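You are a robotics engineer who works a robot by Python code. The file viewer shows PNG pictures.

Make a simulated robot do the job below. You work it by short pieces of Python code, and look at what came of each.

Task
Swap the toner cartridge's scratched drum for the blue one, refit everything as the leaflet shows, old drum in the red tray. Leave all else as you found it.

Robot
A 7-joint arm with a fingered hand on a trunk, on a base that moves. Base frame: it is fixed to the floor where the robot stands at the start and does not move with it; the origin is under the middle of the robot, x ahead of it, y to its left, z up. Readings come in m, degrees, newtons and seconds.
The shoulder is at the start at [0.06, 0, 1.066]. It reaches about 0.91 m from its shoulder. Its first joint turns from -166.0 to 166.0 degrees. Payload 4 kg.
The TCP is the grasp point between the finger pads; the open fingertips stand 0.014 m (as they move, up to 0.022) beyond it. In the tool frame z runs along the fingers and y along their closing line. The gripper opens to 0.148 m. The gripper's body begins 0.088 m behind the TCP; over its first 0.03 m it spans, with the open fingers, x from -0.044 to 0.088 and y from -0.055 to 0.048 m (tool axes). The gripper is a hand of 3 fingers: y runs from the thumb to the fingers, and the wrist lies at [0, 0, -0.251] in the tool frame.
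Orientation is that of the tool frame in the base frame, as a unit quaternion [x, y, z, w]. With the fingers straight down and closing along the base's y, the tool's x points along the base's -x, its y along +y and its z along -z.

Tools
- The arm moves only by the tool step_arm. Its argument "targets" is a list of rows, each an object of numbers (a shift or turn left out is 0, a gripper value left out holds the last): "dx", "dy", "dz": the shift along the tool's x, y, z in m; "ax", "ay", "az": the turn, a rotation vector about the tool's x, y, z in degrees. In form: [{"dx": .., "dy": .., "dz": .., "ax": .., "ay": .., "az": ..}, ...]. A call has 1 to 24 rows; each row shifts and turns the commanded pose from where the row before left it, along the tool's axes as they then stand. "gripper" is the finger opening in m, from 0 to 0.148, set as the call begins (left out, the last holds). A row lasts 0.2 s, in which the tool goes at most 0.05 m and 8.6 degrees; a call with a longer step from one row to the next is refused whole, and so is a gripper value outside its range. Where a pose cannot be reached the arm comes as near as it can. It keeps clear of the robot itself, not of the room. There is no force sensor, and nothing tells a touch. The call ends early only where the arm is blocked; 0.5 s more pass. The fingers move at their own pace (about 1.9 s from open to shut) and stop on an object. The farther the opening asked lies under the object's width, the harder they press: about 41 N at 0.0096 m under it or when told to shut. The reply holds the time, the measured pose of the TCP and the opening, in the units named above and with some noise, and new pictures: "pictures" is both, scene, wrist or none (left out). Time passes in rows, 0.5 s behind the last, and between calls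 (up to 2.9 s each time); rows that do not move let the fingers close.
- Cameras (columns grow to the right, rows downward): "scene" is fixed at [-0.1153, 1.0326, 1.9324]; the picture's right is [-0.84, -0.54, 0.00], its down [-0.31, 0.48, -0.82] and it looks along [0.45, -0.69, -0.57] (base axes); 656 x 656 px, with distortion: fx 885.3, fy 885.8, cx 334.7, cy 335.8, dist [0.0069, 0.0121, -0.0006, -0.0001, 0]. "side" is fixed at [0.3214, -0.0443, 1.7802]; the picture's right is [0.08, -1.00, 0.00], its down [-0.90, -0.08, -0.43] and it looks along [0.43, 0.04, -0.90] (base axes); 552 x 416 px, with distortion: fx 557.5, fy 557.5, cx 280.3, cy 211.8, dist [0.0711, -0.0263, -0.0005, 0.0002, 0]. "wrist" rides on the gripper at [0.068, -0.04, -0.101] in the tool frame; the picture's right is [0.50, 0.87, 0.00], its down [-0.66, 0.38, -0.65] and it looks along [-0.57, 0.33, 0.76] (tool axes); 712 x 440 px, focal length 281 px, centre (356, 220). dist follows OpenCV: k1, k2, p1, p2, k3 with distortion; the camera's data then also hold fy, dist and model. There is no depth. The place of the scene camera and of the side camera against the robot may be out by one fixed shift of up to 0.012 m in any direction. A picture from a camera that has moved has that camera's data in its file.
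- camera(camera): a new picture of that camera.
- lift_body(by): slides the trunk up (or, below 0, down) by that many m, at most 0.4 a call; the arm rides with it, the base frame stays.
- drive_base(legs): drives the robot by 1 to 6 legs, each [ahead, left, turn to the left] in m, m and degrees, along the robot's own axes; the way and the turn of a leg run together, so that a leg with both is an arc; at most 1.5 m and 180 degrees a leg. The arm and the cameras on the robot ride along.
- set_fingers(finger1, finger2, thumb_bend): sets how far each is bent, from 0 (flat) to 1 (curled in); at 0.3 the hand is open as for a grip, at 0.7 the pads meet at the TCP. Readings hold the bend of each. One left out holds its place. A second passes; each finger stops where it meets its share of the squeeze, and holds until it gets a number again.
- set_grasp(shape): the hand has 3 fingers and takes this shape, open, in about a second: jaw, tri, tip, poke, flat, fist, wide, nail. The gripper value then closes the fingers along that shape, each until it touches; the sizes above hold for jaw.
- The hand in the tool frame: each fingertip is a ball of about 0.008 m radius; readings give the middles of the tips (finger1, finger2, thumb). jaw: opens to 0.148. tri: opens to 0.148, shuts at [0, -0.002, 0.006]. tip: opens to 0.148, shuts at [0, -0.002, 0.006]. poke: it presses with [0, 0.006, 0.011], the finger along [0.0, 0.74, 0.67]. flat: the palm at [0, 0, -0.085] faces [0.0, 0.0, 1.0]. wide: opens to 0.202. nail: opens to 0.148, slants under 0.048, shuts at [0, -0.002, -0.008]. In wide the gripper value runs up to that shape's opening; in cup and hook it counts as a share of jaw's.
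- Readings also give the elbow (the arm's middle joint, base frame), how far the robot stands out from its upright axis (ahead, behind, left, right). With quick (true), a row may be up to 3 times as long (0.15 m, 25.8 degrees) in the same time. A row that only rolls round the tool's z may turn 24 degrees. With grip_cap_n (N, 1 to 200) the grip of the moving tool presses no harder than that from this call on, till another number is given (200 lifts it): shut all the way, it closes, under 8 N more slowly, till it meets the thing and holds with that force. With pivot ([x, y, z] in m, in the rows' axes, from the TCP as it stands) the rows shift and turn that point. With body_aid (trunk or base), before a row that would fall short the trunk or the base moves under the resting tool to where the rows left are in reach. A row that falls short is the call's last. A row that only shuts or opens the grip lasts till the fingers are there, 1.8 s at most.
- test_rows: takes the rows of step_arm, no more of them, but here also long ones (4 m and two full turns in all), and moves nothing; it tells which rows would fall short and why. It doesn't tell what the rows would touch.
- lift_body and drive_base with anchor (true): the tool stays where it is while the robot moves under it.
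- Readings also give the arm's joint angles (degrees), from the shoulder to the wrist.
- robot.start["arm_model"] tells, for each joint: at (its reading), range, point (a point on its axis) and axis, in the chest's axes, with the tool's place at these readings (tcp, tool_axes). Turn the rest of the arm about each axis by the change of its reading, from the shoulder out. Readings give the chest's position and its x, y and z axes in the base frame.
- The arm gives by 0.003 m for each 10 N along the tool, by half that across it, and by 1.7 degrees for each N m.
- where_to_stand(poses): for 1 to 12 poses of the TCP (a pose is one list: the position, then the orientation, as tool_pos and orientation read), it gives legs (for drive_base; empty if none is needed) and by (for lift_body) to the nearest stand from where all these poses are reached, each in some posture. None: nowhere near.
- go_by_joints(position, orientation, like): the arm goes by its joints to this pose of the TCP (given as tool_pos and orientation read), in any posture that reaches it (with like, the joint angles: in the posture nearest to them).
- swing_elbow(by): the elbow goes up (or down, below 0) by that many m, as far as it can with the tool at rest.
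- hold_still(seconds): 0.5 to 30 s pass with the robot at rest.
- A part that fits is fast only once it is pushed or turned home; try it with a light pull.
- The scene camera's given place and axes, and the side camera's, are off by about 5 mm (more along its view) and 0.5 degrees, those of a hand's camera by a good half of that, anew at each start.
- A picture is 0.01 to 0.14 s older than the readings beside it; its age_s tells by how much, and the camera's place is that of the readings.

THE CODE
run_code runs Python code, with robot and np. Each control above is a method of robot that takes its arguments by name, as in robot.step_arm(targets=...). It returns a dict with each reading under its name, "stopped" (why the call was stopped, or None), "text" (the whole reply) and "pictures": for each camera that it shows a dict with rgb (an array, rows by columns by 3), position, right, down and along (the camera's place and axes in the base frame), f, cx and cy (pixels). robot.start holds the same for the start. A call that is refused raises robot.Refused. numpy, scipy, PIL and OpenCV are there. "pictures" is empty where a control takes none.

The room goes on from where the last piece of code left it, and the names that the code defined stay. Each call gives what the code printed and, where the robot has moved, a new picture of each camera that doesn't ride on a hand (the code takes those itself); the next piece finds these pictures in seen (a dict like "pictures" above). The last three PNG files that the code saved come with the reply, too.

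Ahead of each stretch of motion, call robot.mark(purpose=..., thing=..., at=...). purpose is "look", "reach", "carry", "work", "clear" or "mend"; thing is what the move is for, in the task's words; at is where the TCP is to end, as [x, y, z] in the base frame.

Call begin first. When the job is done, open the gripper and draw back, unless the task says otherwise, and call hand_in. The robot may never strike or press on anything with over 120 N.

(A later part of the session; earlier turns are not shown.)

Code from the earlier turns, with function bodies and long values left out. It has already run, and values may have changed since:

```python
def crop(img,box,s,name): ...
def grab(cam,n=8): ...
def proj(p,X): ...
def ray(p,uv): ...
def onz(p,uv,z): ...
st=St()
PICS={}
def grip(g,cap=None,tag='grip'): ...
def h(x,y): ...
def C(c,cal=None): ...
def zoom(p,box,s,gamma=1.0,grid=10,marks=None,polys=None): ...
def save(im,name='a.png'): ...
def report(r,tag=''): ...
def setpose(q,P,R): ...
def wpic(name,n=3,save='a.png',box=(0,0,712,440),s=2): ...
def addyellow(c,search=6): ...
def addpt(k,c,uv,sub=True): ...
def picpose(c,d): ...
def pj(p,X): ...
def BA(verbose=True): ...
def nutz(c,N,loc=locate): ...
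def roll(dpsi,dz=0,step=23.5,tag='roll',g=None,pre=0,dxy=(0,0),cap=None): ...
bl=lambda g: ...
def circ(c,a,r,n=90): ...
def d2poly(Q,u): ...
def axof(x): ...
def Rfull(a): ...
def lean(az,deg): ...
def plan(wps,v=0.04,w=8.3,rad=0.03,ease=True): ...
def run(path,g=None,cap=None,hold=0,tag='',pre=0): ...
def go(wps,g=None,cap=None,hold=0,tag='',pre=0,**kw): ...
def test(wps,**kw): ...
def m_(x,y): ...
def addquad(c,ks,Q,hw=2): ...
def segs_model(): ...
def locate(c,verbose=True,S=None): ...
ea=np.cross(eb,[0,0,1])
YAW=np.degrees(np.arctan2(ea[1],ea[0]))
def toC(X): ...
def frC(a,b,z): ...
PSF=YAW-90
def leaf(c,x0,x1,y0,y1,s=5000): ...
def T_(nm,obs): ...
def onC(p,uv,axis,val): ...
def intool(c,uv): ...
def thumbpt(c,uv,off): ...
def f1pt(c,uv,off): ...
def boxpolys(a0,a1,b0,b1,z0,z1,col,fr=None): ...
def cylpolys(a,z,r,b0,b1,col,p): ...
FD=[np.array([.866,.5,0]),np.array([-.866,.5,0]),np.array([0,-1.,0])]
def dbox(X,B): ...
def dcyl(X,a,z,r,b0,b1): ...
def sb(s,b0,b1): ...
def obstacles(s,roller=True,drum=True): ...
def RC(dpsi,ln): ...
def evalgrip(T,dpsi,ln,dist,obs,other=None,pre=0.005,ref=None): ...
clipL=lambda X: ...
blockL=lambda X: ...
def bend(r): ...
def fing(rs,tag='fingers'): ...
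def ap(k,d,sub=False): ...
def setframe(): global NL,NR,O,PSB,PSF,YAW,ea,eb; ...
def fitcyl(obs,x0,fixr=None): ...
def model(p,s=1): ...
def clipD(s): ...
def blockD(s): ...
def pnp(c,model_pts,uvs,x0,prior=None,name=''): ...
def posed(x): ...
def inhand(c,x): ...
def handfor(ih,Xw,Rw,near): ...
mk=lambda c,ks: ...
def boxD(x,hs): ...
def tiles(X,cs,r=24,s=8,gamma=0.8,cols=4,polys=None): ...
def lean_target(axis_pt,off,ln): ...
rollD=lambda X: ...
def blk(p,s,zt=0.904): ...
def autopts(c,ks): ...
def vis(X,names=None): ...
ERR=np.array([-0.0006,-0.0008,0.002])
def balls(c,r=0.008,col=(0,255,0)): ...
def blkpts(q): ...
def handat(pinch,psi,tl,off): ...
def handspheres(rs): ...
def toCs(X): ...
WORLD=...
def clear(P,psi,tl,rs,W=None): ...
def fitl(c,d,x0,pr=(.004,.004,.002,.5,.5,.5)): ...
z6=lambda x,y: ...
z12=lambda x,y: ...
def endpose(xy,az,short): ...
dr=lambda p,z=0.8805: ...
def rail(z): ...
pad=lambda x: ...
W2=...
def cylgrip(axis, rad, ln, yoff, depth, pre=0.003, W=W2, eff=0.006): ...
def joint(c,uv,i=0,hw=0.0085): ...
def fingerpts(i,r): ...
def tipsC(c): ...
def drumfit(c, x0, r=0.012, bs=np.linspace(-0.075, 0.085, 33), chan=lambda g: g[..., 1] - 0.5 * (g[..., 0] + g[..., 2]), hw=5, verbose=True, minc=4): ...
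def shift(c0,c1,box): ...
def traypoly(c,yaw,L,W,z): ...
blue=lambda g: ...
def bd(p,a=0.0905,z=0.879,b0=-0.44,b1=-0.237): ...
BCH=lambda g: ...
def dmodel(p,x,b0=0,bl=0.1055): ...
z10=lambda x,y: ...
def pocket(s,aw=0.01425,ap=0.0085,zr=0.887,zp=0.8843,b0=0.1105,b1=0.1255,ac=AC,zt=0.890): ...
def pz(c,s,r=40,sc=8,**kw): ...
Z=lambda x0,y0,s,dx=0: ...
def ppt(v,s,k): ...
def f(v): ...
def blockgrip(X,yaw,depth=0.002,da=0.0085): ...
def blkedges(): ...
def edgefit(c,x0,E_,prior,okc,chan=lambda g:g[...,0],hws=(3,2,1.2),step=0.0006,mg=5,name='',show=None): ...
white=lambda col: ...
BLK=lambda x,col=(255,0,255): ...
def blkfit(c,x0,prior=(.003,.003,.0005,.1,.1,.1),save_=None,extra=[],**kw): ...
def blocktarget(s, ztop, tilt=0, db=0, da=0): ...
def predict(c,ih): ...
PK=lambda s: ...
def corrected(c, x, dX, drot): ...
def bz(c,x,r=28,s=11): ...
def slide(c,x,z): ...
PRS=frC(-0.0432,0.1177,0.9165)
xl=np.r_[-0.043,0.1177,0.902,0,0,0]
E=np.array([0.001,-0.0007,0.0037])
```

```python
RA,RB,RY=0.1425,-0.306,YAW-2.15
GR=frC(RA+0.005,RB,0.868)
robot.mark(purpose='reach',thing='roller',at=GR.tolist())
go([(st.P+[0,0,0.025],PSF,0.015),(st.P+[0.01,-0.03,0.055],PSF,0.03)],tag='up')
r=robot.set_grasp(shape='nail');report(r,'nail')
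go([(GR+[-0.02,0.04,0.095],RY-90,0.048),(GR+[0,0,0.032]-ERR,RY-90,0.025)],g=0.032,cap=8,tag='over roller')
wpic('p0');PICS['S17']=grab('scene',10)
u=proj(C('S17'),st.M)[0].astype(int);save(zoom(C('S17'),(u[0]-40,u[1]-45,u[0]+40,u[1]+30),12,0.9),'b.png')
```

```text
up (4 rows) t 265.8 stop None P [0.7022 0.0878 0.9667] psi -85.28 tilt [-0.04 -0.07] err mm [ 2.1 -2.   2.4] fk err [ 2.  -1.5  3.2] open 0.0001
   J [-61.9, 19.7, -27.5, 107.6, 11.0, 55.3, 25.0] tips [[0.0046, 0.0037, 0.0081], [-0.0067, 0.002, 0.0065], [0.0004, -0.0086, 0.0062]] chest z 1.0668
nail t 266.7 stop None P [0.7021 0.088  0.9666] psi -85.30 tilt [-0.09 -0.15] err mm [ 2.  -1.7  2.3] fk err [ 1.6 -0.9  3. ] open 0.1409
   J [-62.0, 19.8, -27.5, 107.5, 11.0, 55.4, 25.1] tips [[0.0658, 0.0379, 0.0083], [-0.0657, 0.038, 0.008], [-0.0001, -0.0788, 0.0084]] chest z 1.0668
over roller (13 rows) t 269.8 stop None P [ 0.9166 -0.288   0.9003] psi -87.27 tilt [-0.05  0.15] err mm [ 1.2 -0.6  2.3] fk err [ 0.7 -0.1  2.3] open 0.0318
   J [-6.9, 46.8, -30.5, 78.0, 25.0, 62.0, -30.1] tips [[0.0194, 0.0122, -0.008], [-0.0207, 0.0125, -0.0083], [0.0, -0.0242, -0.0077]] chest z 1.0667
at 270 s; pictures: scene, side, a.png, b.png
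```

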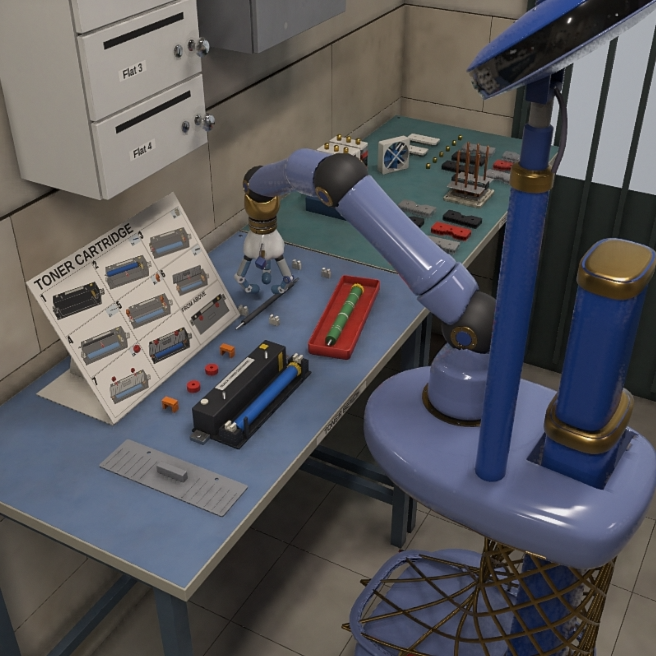

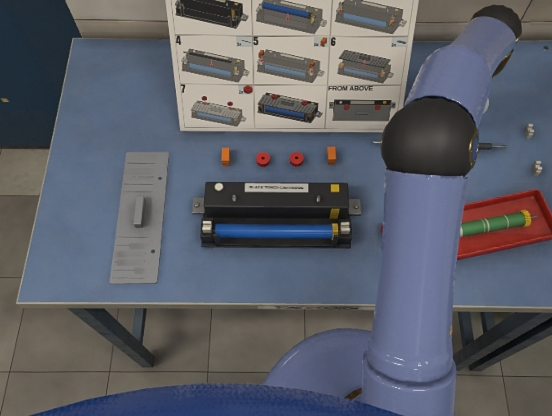

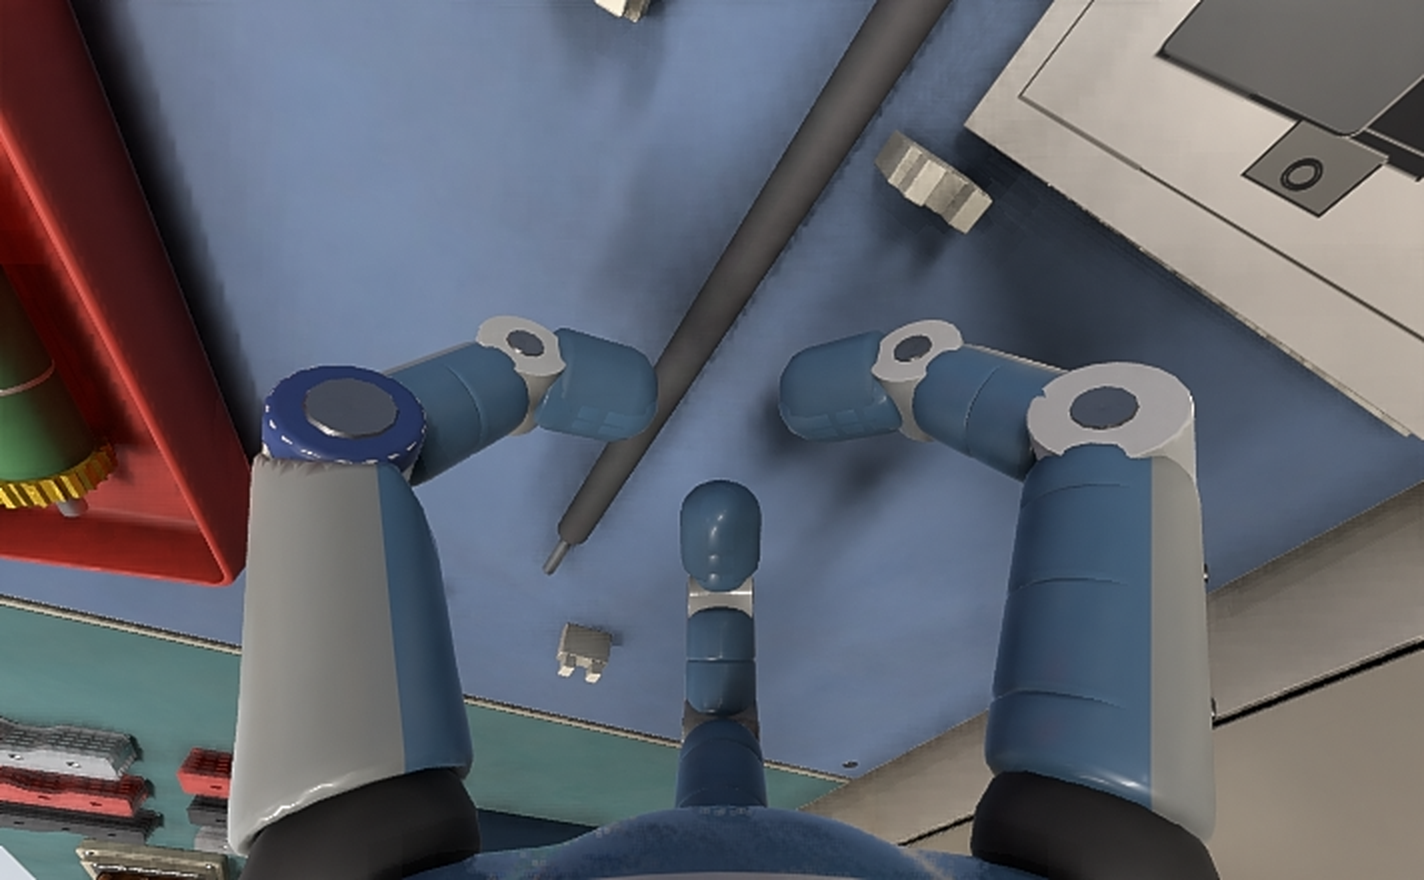

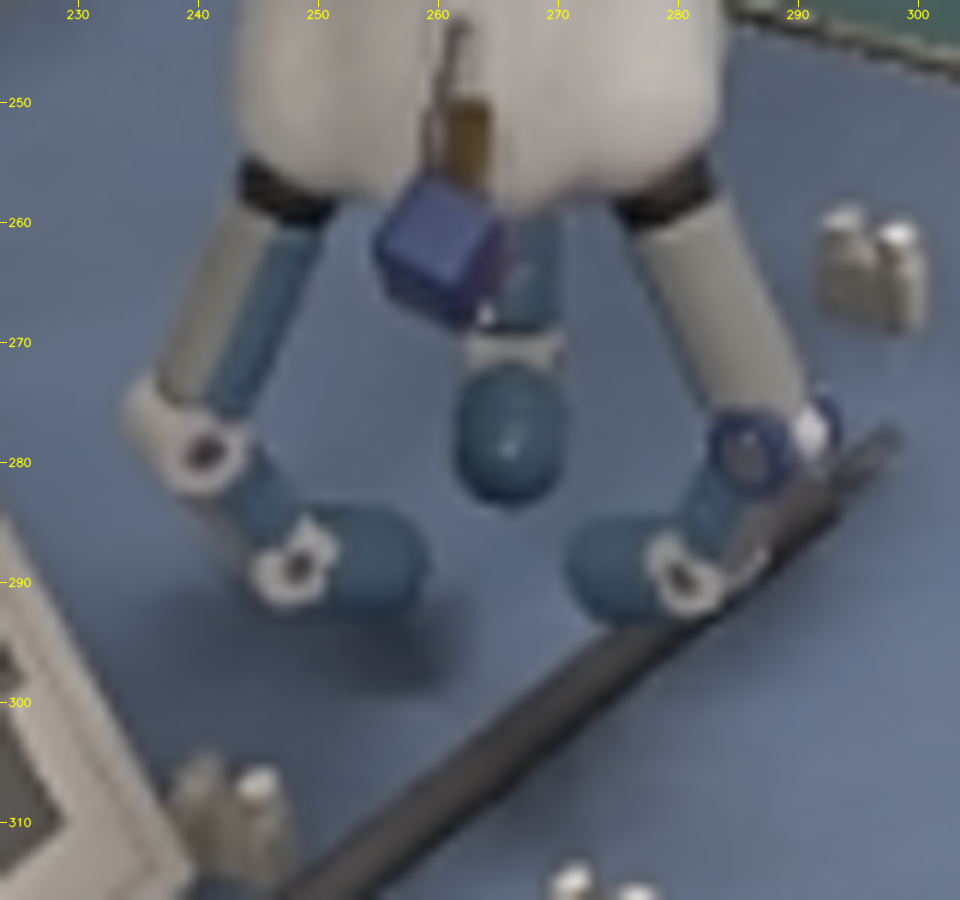

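```python
import inspect
print(st.P,st.psi,st.tl, FD)
print(list(PICS.keys()))
print(WORLD.keys(), W2.keys())
save(zoom(C('p0'),(0,0,712,440),2,0.8,50),'a.png')
```

```text
[ 0.9154 -0.2874  0.898 ] -87.60137182806476 [0. 0.] [array([0.866, 0.5  , 0.   ]), array([-0.866,  0.5  ,  0.   ]), array([ 0., -1.,  0.])]
['w1', 'w0', 'w2', 'w3', 'w4', 'S', 'D', 'w5', 'n0', 'n1', 'n2', 'n3', 'n4', 'n5', 'n6', 'S1', 'm1', 'm2', 'm3', 'm4', 'm5', 'm6', 'S2', 'D2', 'm7', 'l0', 'l1', 'l2', 'l3', 'l4', 'l5', 'l6', 'l7', 'l8', 'l9', 'c0', 'c1', 'c2', 'c3', 'S3', 'D3', 'k0', 'D4', 'S4', 'k1', 'k2', 'k3', 'k4', 'k4b', 'k5', 'k6', 'r0', 'r1', 'r2', 'r3', 'r4', 'o0', 'o1', 'o2', 'o3', 'o4', 'S6', 'D6', 'S7', 'D7', 'b0', 'b1', 'b2', 'S8', 'b3', 'b4', 'b5', 'b6', 'b7', 'b8', 'b9', 'b10', 'b11', 'S9', 'D9', 'f0', 'S10', 'D10', 'f1', 'f2', 'f3', 'f4', 'f5', 'f6', 'S11', 'f7', 'g0', 'g1', 'g2', 'g3', 'g4', 'g5', 'g6', 'g7', 'h0', 'S12', 'h1', 'h2', 'h3', 'S13', 'D13', 'h4', 'S14', 'D14', 'h5', 'S15', 'D15', 'i0', 'i1', 'i2', 'i3', 'i4', 'i5', 'i6', 'i7', 'i8', 'i9', 'S16', 'i10', 'i11', 'i12', 'j0', 'j1', 'j2', 'j3', 'j4', 'j5', 'j6', 'j7', 'p0', 'S17']
dict_keys(['bench', 'hop', 'wallL', 'wallR', 'cover', 'handle', 'lug']) dict_keys(['hop', 'rail', 'plate'])
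at 270 s; pictures: a.png
```

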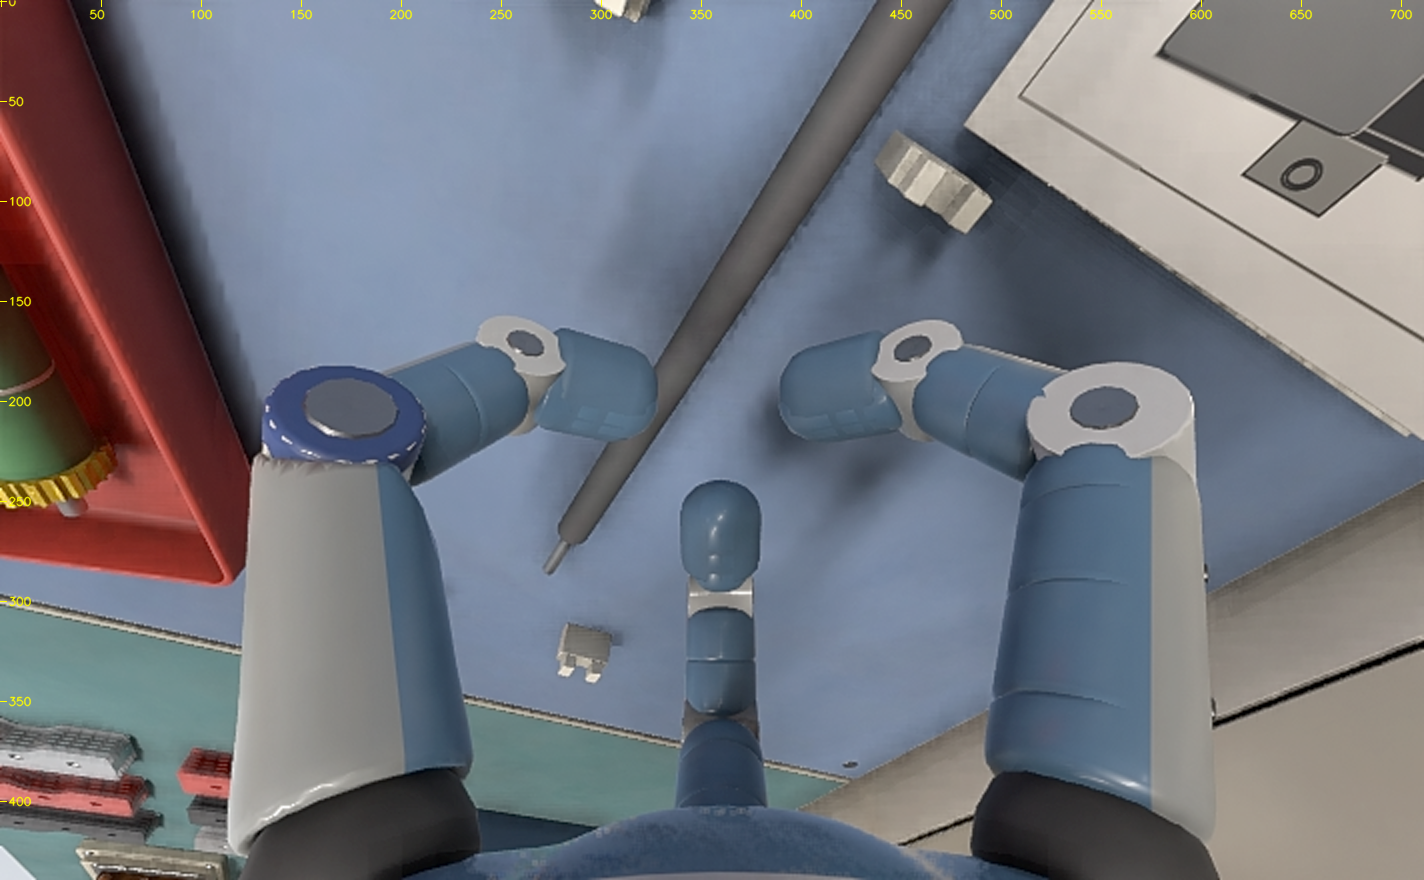

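```python
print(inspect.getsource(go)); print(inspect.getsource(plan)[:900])
s=grab('scene',4); d=grab('side',4)
crop(s['rgb'],(0,0,656,656),1.6,'a.png'); crop(d['rgb'],(0,0,552,416),2,'b.png')
print(st.last['fingertips'], st.last['opening'], st.last.get('bend'))
print(st.last['text'])
```

```text
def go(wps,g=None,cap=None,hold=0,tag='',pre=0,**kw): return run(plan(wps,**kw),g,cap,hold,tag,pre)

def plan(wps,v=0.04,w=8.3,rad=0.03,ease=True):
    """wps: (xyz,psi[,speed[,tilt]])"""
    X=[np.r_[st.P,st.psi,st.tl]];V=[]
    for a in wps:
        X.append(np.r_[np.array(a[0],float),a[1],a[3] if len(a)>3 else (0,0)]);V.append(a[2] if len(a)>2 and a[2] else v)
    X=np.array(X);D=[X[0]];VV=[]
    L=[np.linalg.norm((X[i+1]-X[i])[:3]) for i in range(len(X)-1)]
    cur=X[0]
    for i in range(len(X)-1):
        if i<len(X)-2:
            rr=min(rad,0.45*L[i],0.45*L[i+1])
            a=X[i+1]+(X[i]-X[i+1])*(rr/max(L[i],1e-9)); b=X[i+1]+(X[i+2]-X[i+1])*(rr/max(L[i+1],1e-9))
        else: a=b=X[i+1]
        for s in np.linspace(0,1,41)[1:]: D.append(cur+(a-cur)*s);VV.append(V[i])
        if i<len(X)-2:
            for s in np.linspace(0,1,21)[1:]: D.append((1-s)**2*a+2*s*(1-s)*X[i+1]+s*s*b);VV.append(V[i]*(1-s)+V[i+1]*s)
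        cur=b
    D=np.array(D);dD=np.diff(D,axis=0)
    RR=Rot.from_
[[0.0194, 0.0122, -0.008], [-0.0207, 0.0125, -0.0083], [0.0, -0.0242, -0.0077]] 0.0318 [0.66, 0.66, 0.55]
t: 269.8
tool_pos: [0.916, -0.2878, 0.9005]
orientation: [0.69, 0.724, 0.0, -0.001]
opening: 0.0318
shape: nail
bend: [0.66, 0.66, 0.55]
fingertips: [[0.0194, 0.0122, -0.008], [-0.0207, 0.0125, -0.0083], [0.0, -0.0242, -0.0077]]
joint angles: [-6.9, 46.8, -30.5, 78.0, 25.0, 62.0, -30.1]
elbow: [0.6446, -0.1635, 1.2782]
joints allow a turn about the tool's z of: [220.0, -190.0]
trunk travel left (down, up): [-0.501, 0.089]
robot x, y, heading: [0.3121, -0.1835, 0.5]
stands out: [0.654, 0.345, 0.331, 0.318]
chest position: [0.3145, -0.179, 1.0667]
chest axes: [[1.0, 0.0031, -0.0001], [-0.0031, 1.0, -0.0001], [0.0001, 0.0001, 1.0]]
at 270 s; pictures: a.png, b.png
```

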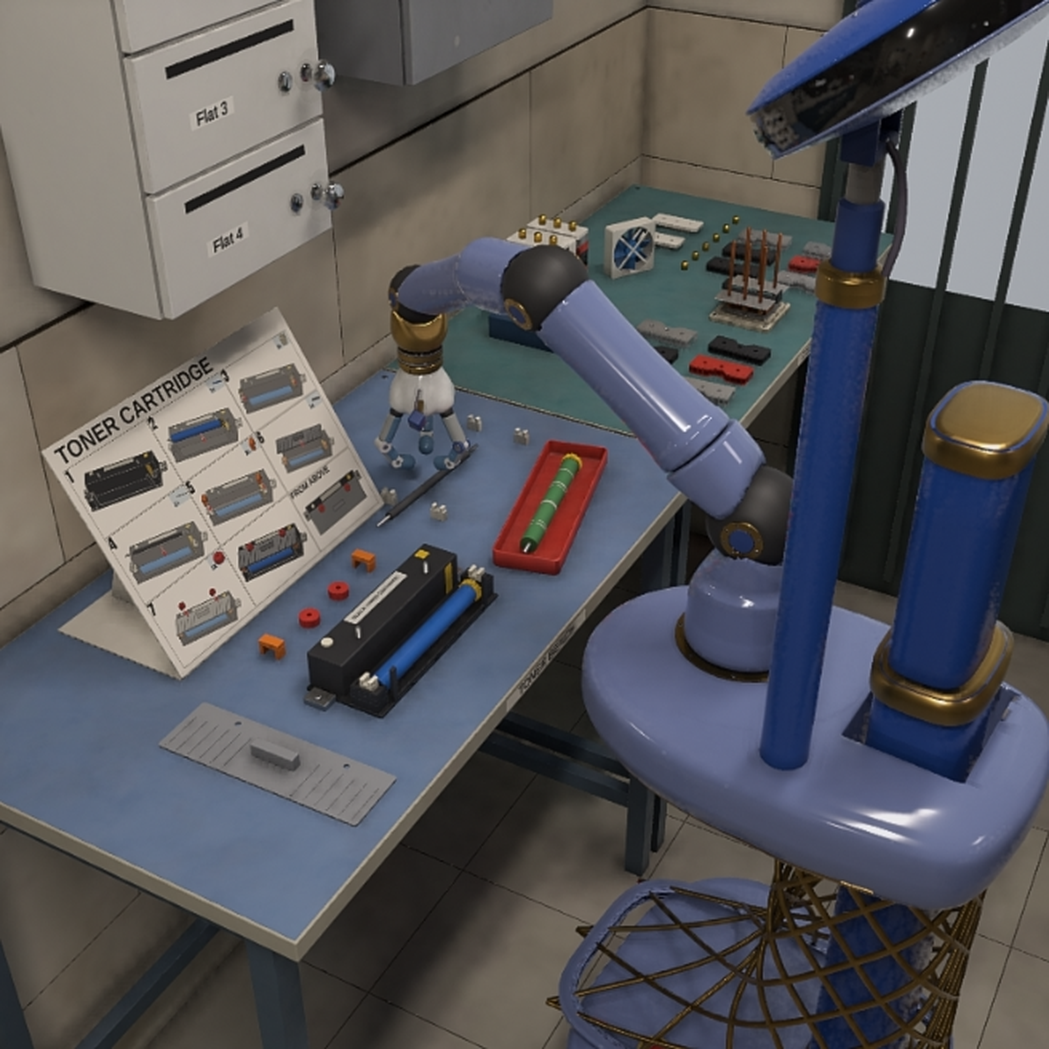

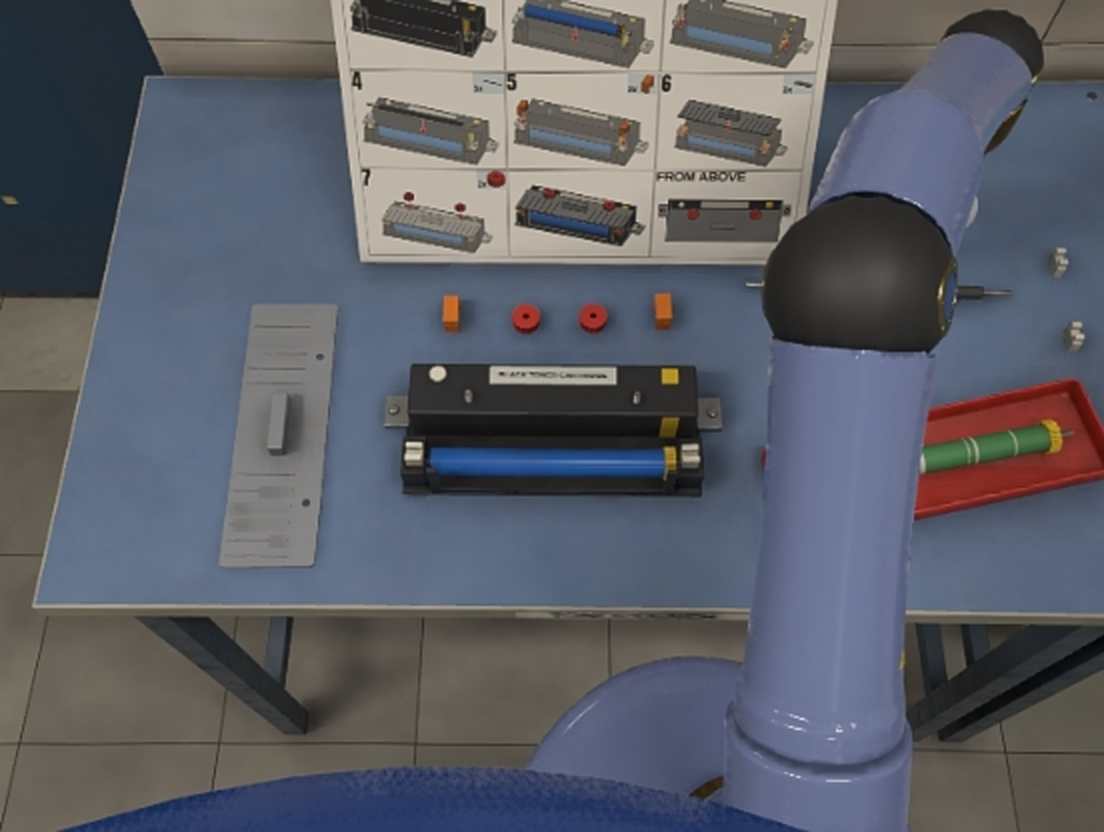

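```python
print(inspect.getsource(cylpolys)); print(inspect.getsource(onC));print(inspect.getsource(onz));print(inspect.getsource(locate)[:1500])
p=C('p0')
for uv in [h(549,572),h(574,530),h(690,340),h(800,175),h(912,5)]:
    print(toC(onz(p,uv,0.866)))
for uv in [h(890,150),h(975,215),h(935,175)]: print('rest',toC(onz(p,uv,0.878)))
print(tipsC('p0'), toC(PICS['p0']['P']))
```

```text
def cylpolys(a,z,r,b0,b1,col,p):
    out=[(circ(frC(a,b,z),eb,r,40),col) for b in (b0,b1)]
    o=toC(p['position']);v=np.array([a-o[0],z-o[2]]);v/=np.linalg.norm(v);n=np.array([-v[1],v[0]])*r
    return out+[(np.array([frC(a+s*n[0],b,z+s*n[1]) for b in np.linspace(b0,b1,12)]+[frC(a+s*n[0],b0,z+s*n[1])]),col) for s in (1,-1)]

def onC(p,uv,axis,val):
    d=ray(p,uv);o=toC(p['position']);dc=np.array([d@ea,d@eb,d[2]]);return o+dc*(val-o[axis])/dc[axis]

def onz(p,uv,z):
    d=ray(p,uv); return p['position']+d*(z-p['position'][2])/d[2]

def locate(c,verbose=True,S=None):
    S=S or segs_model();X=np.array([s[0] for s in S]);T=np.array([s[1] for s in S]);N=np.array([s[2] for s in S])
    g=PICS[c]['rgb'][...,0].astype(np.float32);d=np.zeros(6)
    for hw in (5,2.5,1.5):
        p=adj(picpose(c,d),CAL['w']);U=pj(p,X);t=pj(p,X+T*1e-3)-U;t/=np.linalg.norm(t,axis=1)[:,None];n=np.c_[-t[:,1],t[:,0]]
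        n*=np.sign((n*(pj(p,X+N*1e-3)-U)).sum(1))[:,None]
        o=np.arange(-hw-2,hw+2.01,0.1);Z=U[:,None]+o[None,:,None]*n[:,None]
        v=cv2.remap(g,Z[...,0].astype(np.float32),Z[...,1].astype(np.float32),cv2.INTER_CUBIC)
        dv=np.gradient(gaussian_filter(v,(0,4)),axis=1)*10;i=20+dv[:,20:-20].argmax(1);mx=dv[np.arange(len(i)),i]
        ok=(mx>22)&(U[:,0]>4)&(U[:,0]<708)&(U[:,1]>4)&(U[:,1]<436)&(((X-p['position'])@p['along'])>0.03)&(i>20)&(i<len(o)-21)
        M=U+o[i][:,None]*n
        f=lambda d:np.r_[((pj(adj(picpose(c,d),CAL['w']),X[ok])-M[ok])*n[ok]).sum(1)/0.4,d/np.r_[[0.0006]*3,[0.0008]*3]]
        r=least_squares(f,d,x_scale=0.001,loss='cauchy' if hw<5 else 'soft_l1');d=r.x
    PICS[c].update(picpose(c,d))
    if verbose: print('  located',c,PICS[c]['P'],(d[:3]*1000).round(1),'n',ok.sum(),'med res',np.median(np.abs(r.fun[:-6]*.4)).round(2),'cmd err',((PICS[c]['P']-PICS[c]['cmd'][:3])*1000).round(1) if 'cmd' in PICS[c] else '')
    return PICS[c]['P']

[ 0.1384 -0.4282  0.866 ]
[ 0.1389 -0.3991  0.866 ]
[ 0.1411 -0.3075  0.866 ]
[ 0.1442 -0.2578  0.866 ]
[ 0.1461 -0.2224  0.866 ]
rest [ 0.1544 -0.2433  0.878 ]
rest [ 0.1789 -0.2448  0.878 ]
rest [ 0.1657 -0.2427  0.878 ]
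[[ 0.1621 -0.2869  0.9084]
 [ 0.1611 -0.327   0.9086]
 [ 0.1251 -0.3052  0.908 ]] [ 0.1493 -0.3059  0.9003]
at 270 s; pictures: none, as the robot has not moved
```

```python
tgt=frC(0.1468,-0.306,0.8625)
err=st.M-st.P; print(err)
cmd=tgt-err
robot.mark(purpose='reach',thing='black roller',at=list(map(float,tgt)))
go([(cmd+[0,0,0.010],st.psi,0.015),(cmd,st.psi,0.005)],rad=0.002)
wpic('p1'); print(tipsC('p1'))
```

```text
[ 0.0012 -0.0006  0.0023]
 (5 rows) t 271.1 stop None P [ 0.9144 -0.2885  0.8636] psi -87.19 tilt [0.04 0.14] err mm [ 1.4 -0.8  3.4] fk err [ 1.7 -0.9  3.5] open 0.0318
   J [-6.2, 49.4, -29.0, 80.0, 26.1, 57.2, -31.0] tips [[0.0194, 0.0122, -0.008], [-0.0207, 0.0125, -0.0083], [0.0, -0.0242, -0.0077]] chest z 1.0667
[[ 0.1598 -0.2872  0.8717]
 [ 0.1589 -0.3273  0.8719]
 [ 0.1229 -0.3055  0.8713]]
at 271 s; pictures: scene, side, a.png
```

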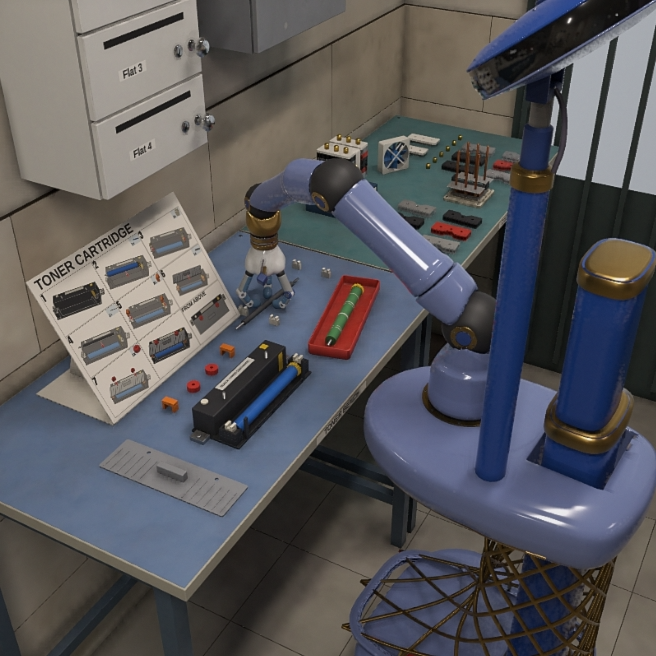

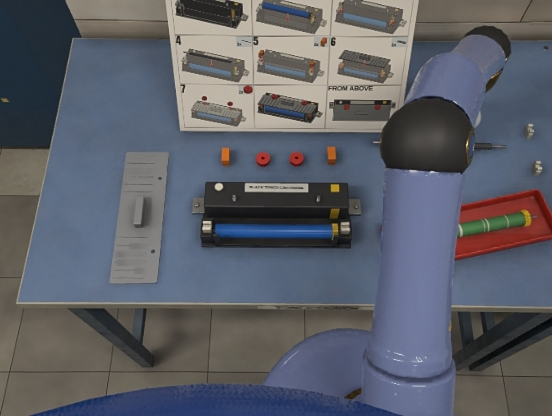

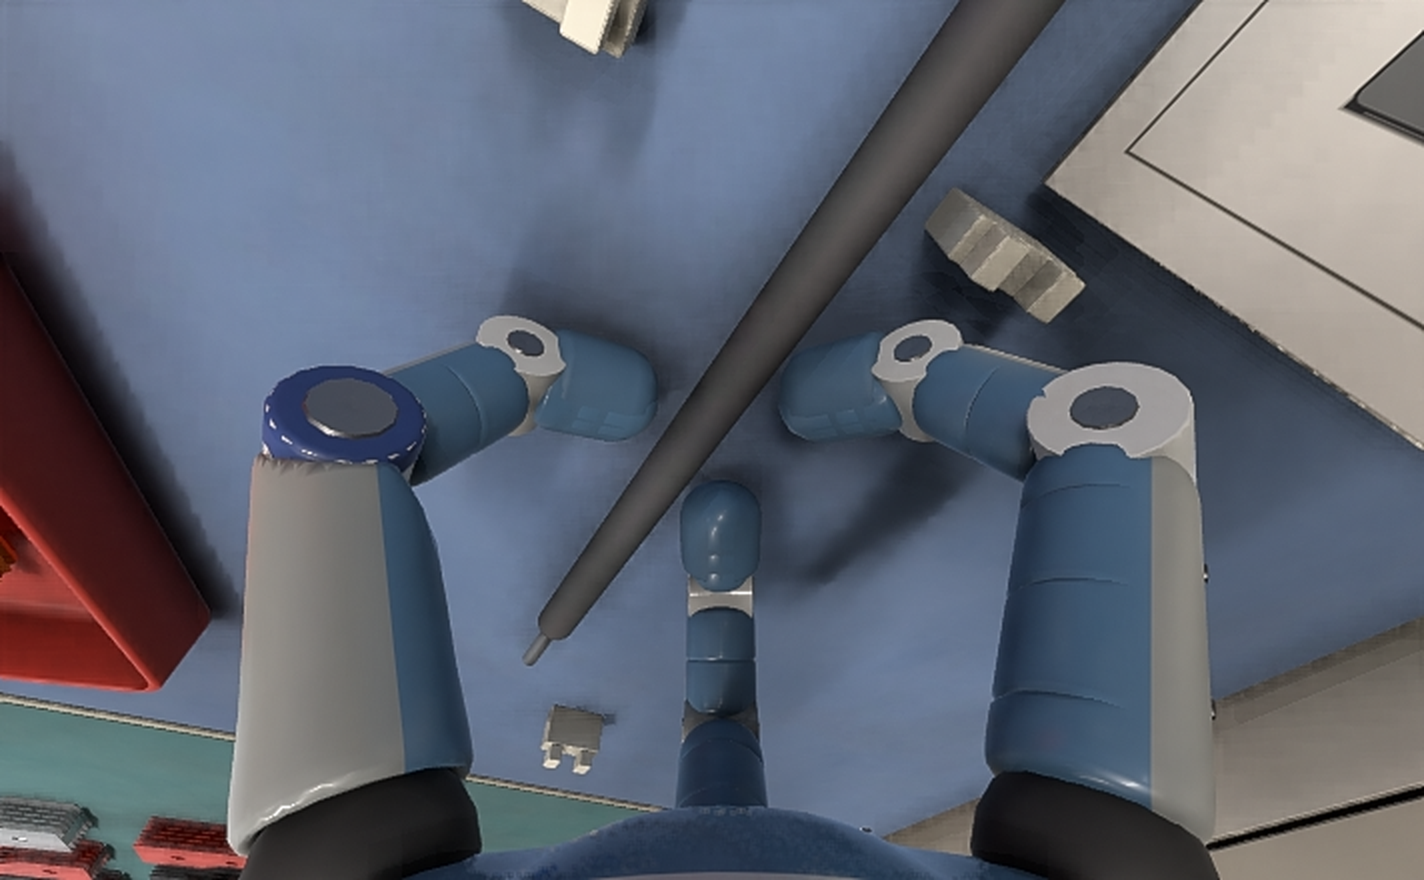

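```python
def toolray(c,uv):
    p=C(c);q=PICS[c];return q['R'].T@(p['position']-q['P']),q['R'].T@ray(p,uv)
o,d=toolray('p1',h(525,343))
for x in (0.006,0.0075,0.009): print('thumb DIP',(o+d*(x-o[0])/d[0])*1000)
o,d=toolray('p1',h(335,408))
for x in (0.009,0.011): print('thumb PIP',(o+d*(x-o[0])/d[0])*1000)
n1=np.array([0.5,-0.866,0])
for uv,offs in ((h(912,348),(0.006,0.0075,0.009)),(h(1104,408),(0.009,0.011))):
    o,d=toolray('p1',uv)
    for x in offs: X=o+d*(x-o@n1)/(d@n1);print('f1',X@FD[0]*1000,X[2]*1000)
# same for a jaw picture for comparison
for c in ['j5','j6','j7']: print(c,PICS[c]['tips'])
p=C('p1');q=PICS['p1']
polys=[]
for t in q['tips']:
    X=q['P']+q['R']@t;v=X-p['position'];polys.append((circ(X,v/np.linalg.norm(v),0.008,40),(255,255,0)))
save(zoom(p,(220,130,500,330),5,0.8,20,polys=polys))
s=grab('scene',6);save(zoom(s,(225,265,305,330),12,0.7,10),'b.png')
```

```text
thumb DIP [  6.     -45.468  -10.0096]
thumb DIP [  7.5    -45.3845 -12.1178]
thumb DIP [  9.     -45.3011 -14.2261]
thumb PIP [  9.     -62.2082 -44.1856]
thumb PIP [ 11.     -61.5487 -46.0251]
f1 44.25508332386332 -11.132834196467753
f1 44.16410989180077 -13.185932317409874
f1 44.07313645973823 -15.239030438351953
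f1 61.23825638421953 -43.88599659762756
f1 60.56854292503978 -45.70820693226315
j5 [[ 0.0075  0.0054  0.0063]
 [-0.0077  0.0047  0.0064]
 [ 0.0004 -0.022   0.0072]]
j6 [[ 0.0111  0.0071  0.005 ]
 [-0.0121  0.0085  0.0062]
 [-0.0008 -0.0294  0.0068]]
j7 [[ 0.0046  0.0037  0.0081]
 [-0.0067  0.002   0.0065]
 [ 0.0004 -0.0086  0.0062]]
at 271 s; pictures: a.png, b.png
```

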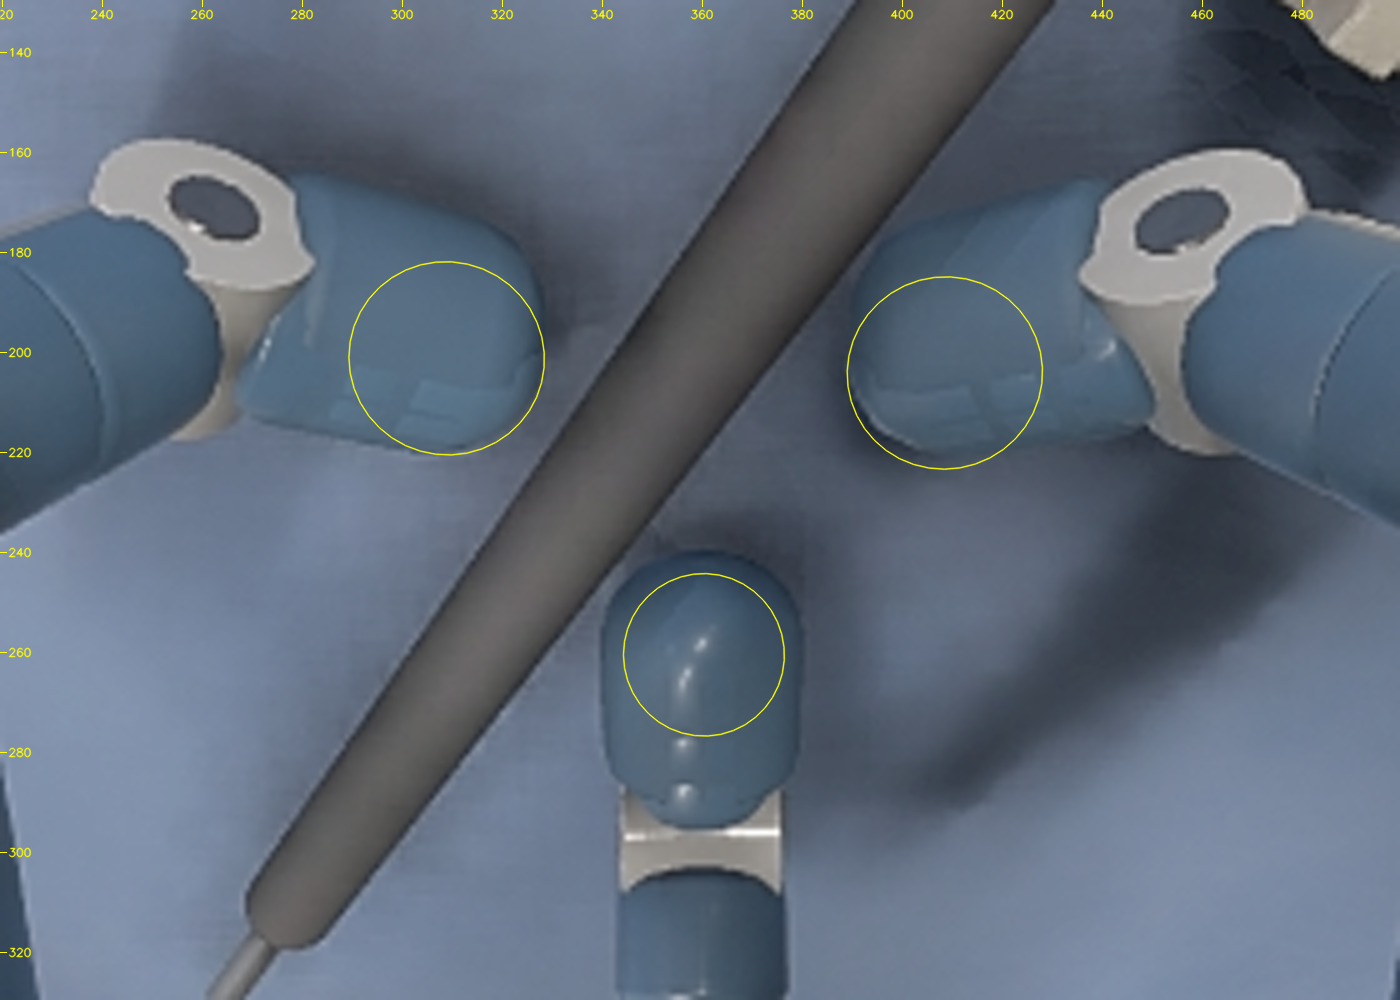

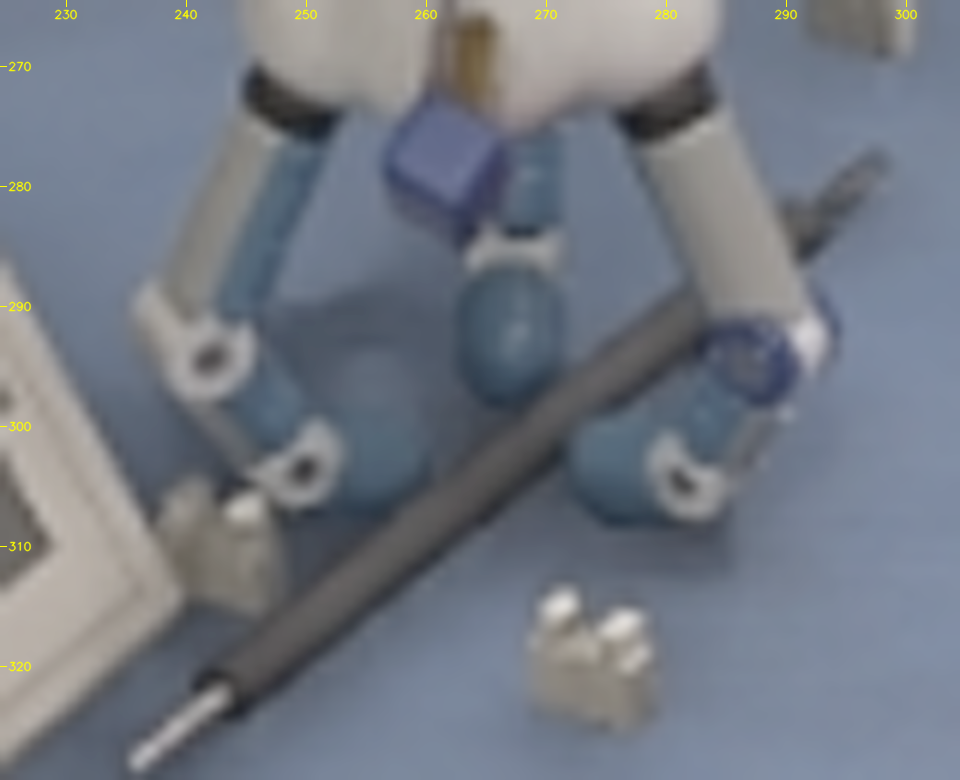

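```python
go([(st.P+[0,0,-0.002],st.psi)])
wpic('p2',save=None); print(tipsC('p2'))
print(shift('p1','p2',(250,0,340,40)))
```

```text
(1 rows) t 271.6 stop None P [ 0.9148 -0.2882  0.8612] psi -87.25 tilt [0.08 0.08] err mm [ 1.8 -0.5  3. ] fk err [ 1.4 -0.2  3. ] open 0.0318
   J [-6.2, 49.6, -28.9, 80.1, 26.2, 57.0, -31.1] tips [[0.0194, 0.0122, -0.008], [-0.0207, 0.0125, -0.0083], [0.0, -0.0242, -0.0077]] chest z 1.0667
[[ 0.1603 -0.287   0.8692]
 [ 0.1593 -0.3271  0.8695]
 [ 0.1233 -0.3053  0.8688]]
[-1.8013  1.1488]
at 272 s; pictures: scene, side
```

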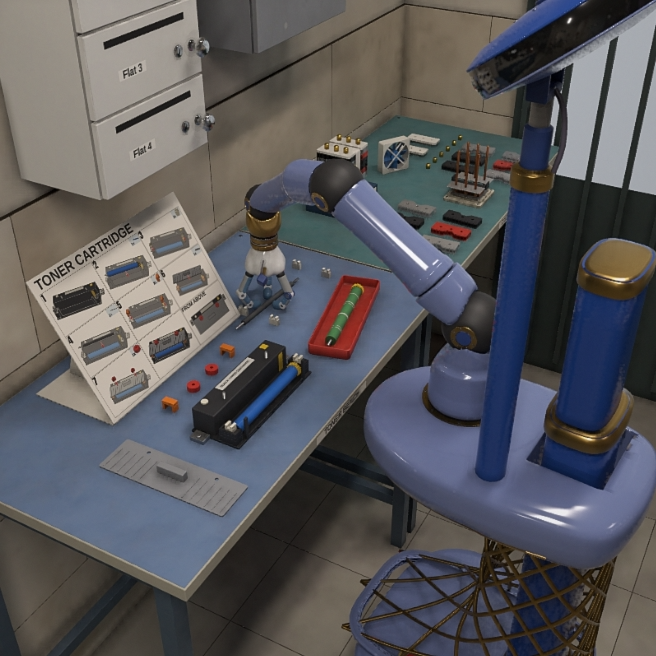

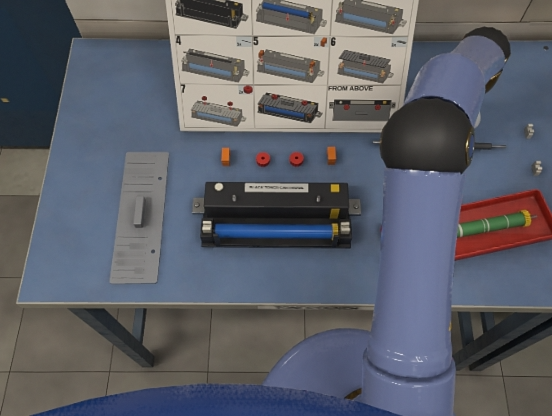

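```python
go([(st.P+[0,0,-0.002],st.psi)])
wpic('p3',save=None); print(tipsC('p3'))
print(shift('p2','p3',(250,0,340,40)))
```

```text
(1 rows) t 272.1 stop None P [ 0.9142 -0.288   0.8606] psi -87.25 tilt [0.08 0.02] err mm [ 1.2 -0.3  4.4] fk err [ 1.3 -0.5  3.8] open 0.0318
   J [-6.1, 49.7, -28.8, 80.1, 26.2, 56.9, -31.1] tips [[0.0194, 0.0122, -0.008], [-0.0201, 0.0115, -0.0076], [0.0, -0.0242, -0.0077]] chest z 1.0667
[[ 0.1596 -0.2868  0.8686]
 [ 0.1577 -0.3262  0.8682]
 [ 0.1226 -0.305   0.8683]]
[-0.5118  0.6855]
at 272 s; pictures: scene, side
```

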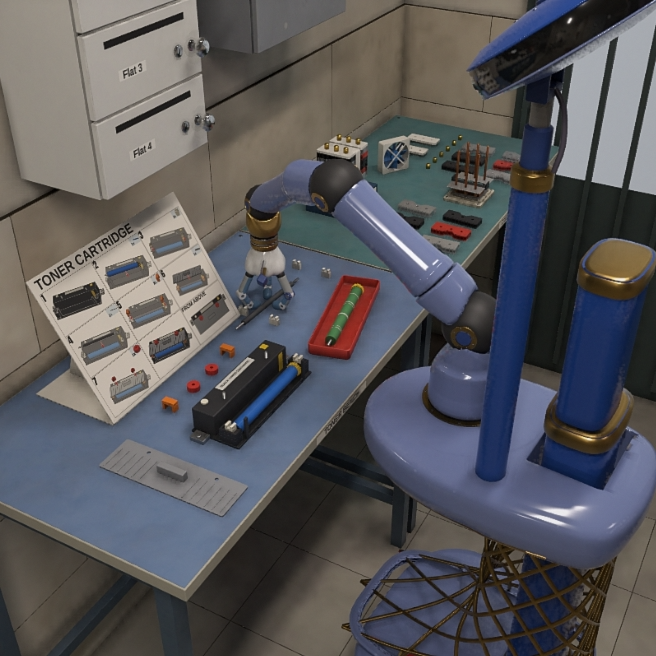

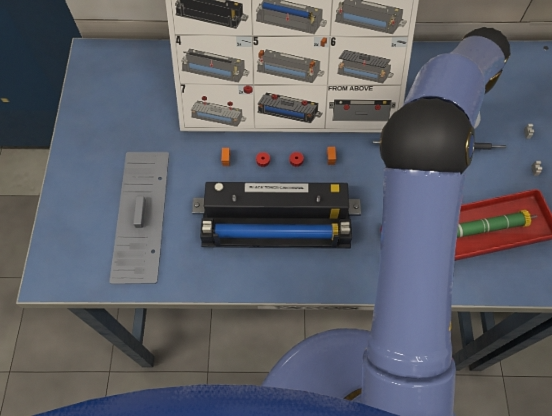

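```python
grip(0,cap=5)
wpic('p4',box=(156,60,556,380),s=3); print(tipsC('p4'))
```

```text
grip t 272.8 stop None P [ 0.914  -0.2878  0.8606] psi -87.25 tilt [0.07 0.03] err mm [ 1.1 -0.1  4.4] fk err [1.5 0.4 3.8] open 0.0183
   J [-6.2, 49.7, -28.8, 80.1, 26.2, 56.9, -31.1] tips [[0.0148, 0.0082, -0.008], [-0.0144, 0.0078, -0.0084], [0.0002, -0.0178, -0.0072]] chest z 1.0667
[[ 0.1554 -0.291   0.8686]
 [ 0.1541 -0.3202  0.869 ]
 [ 0.129  -0.3048  0.8678]]
at 273 s; pictures: scene, side, a.png
```

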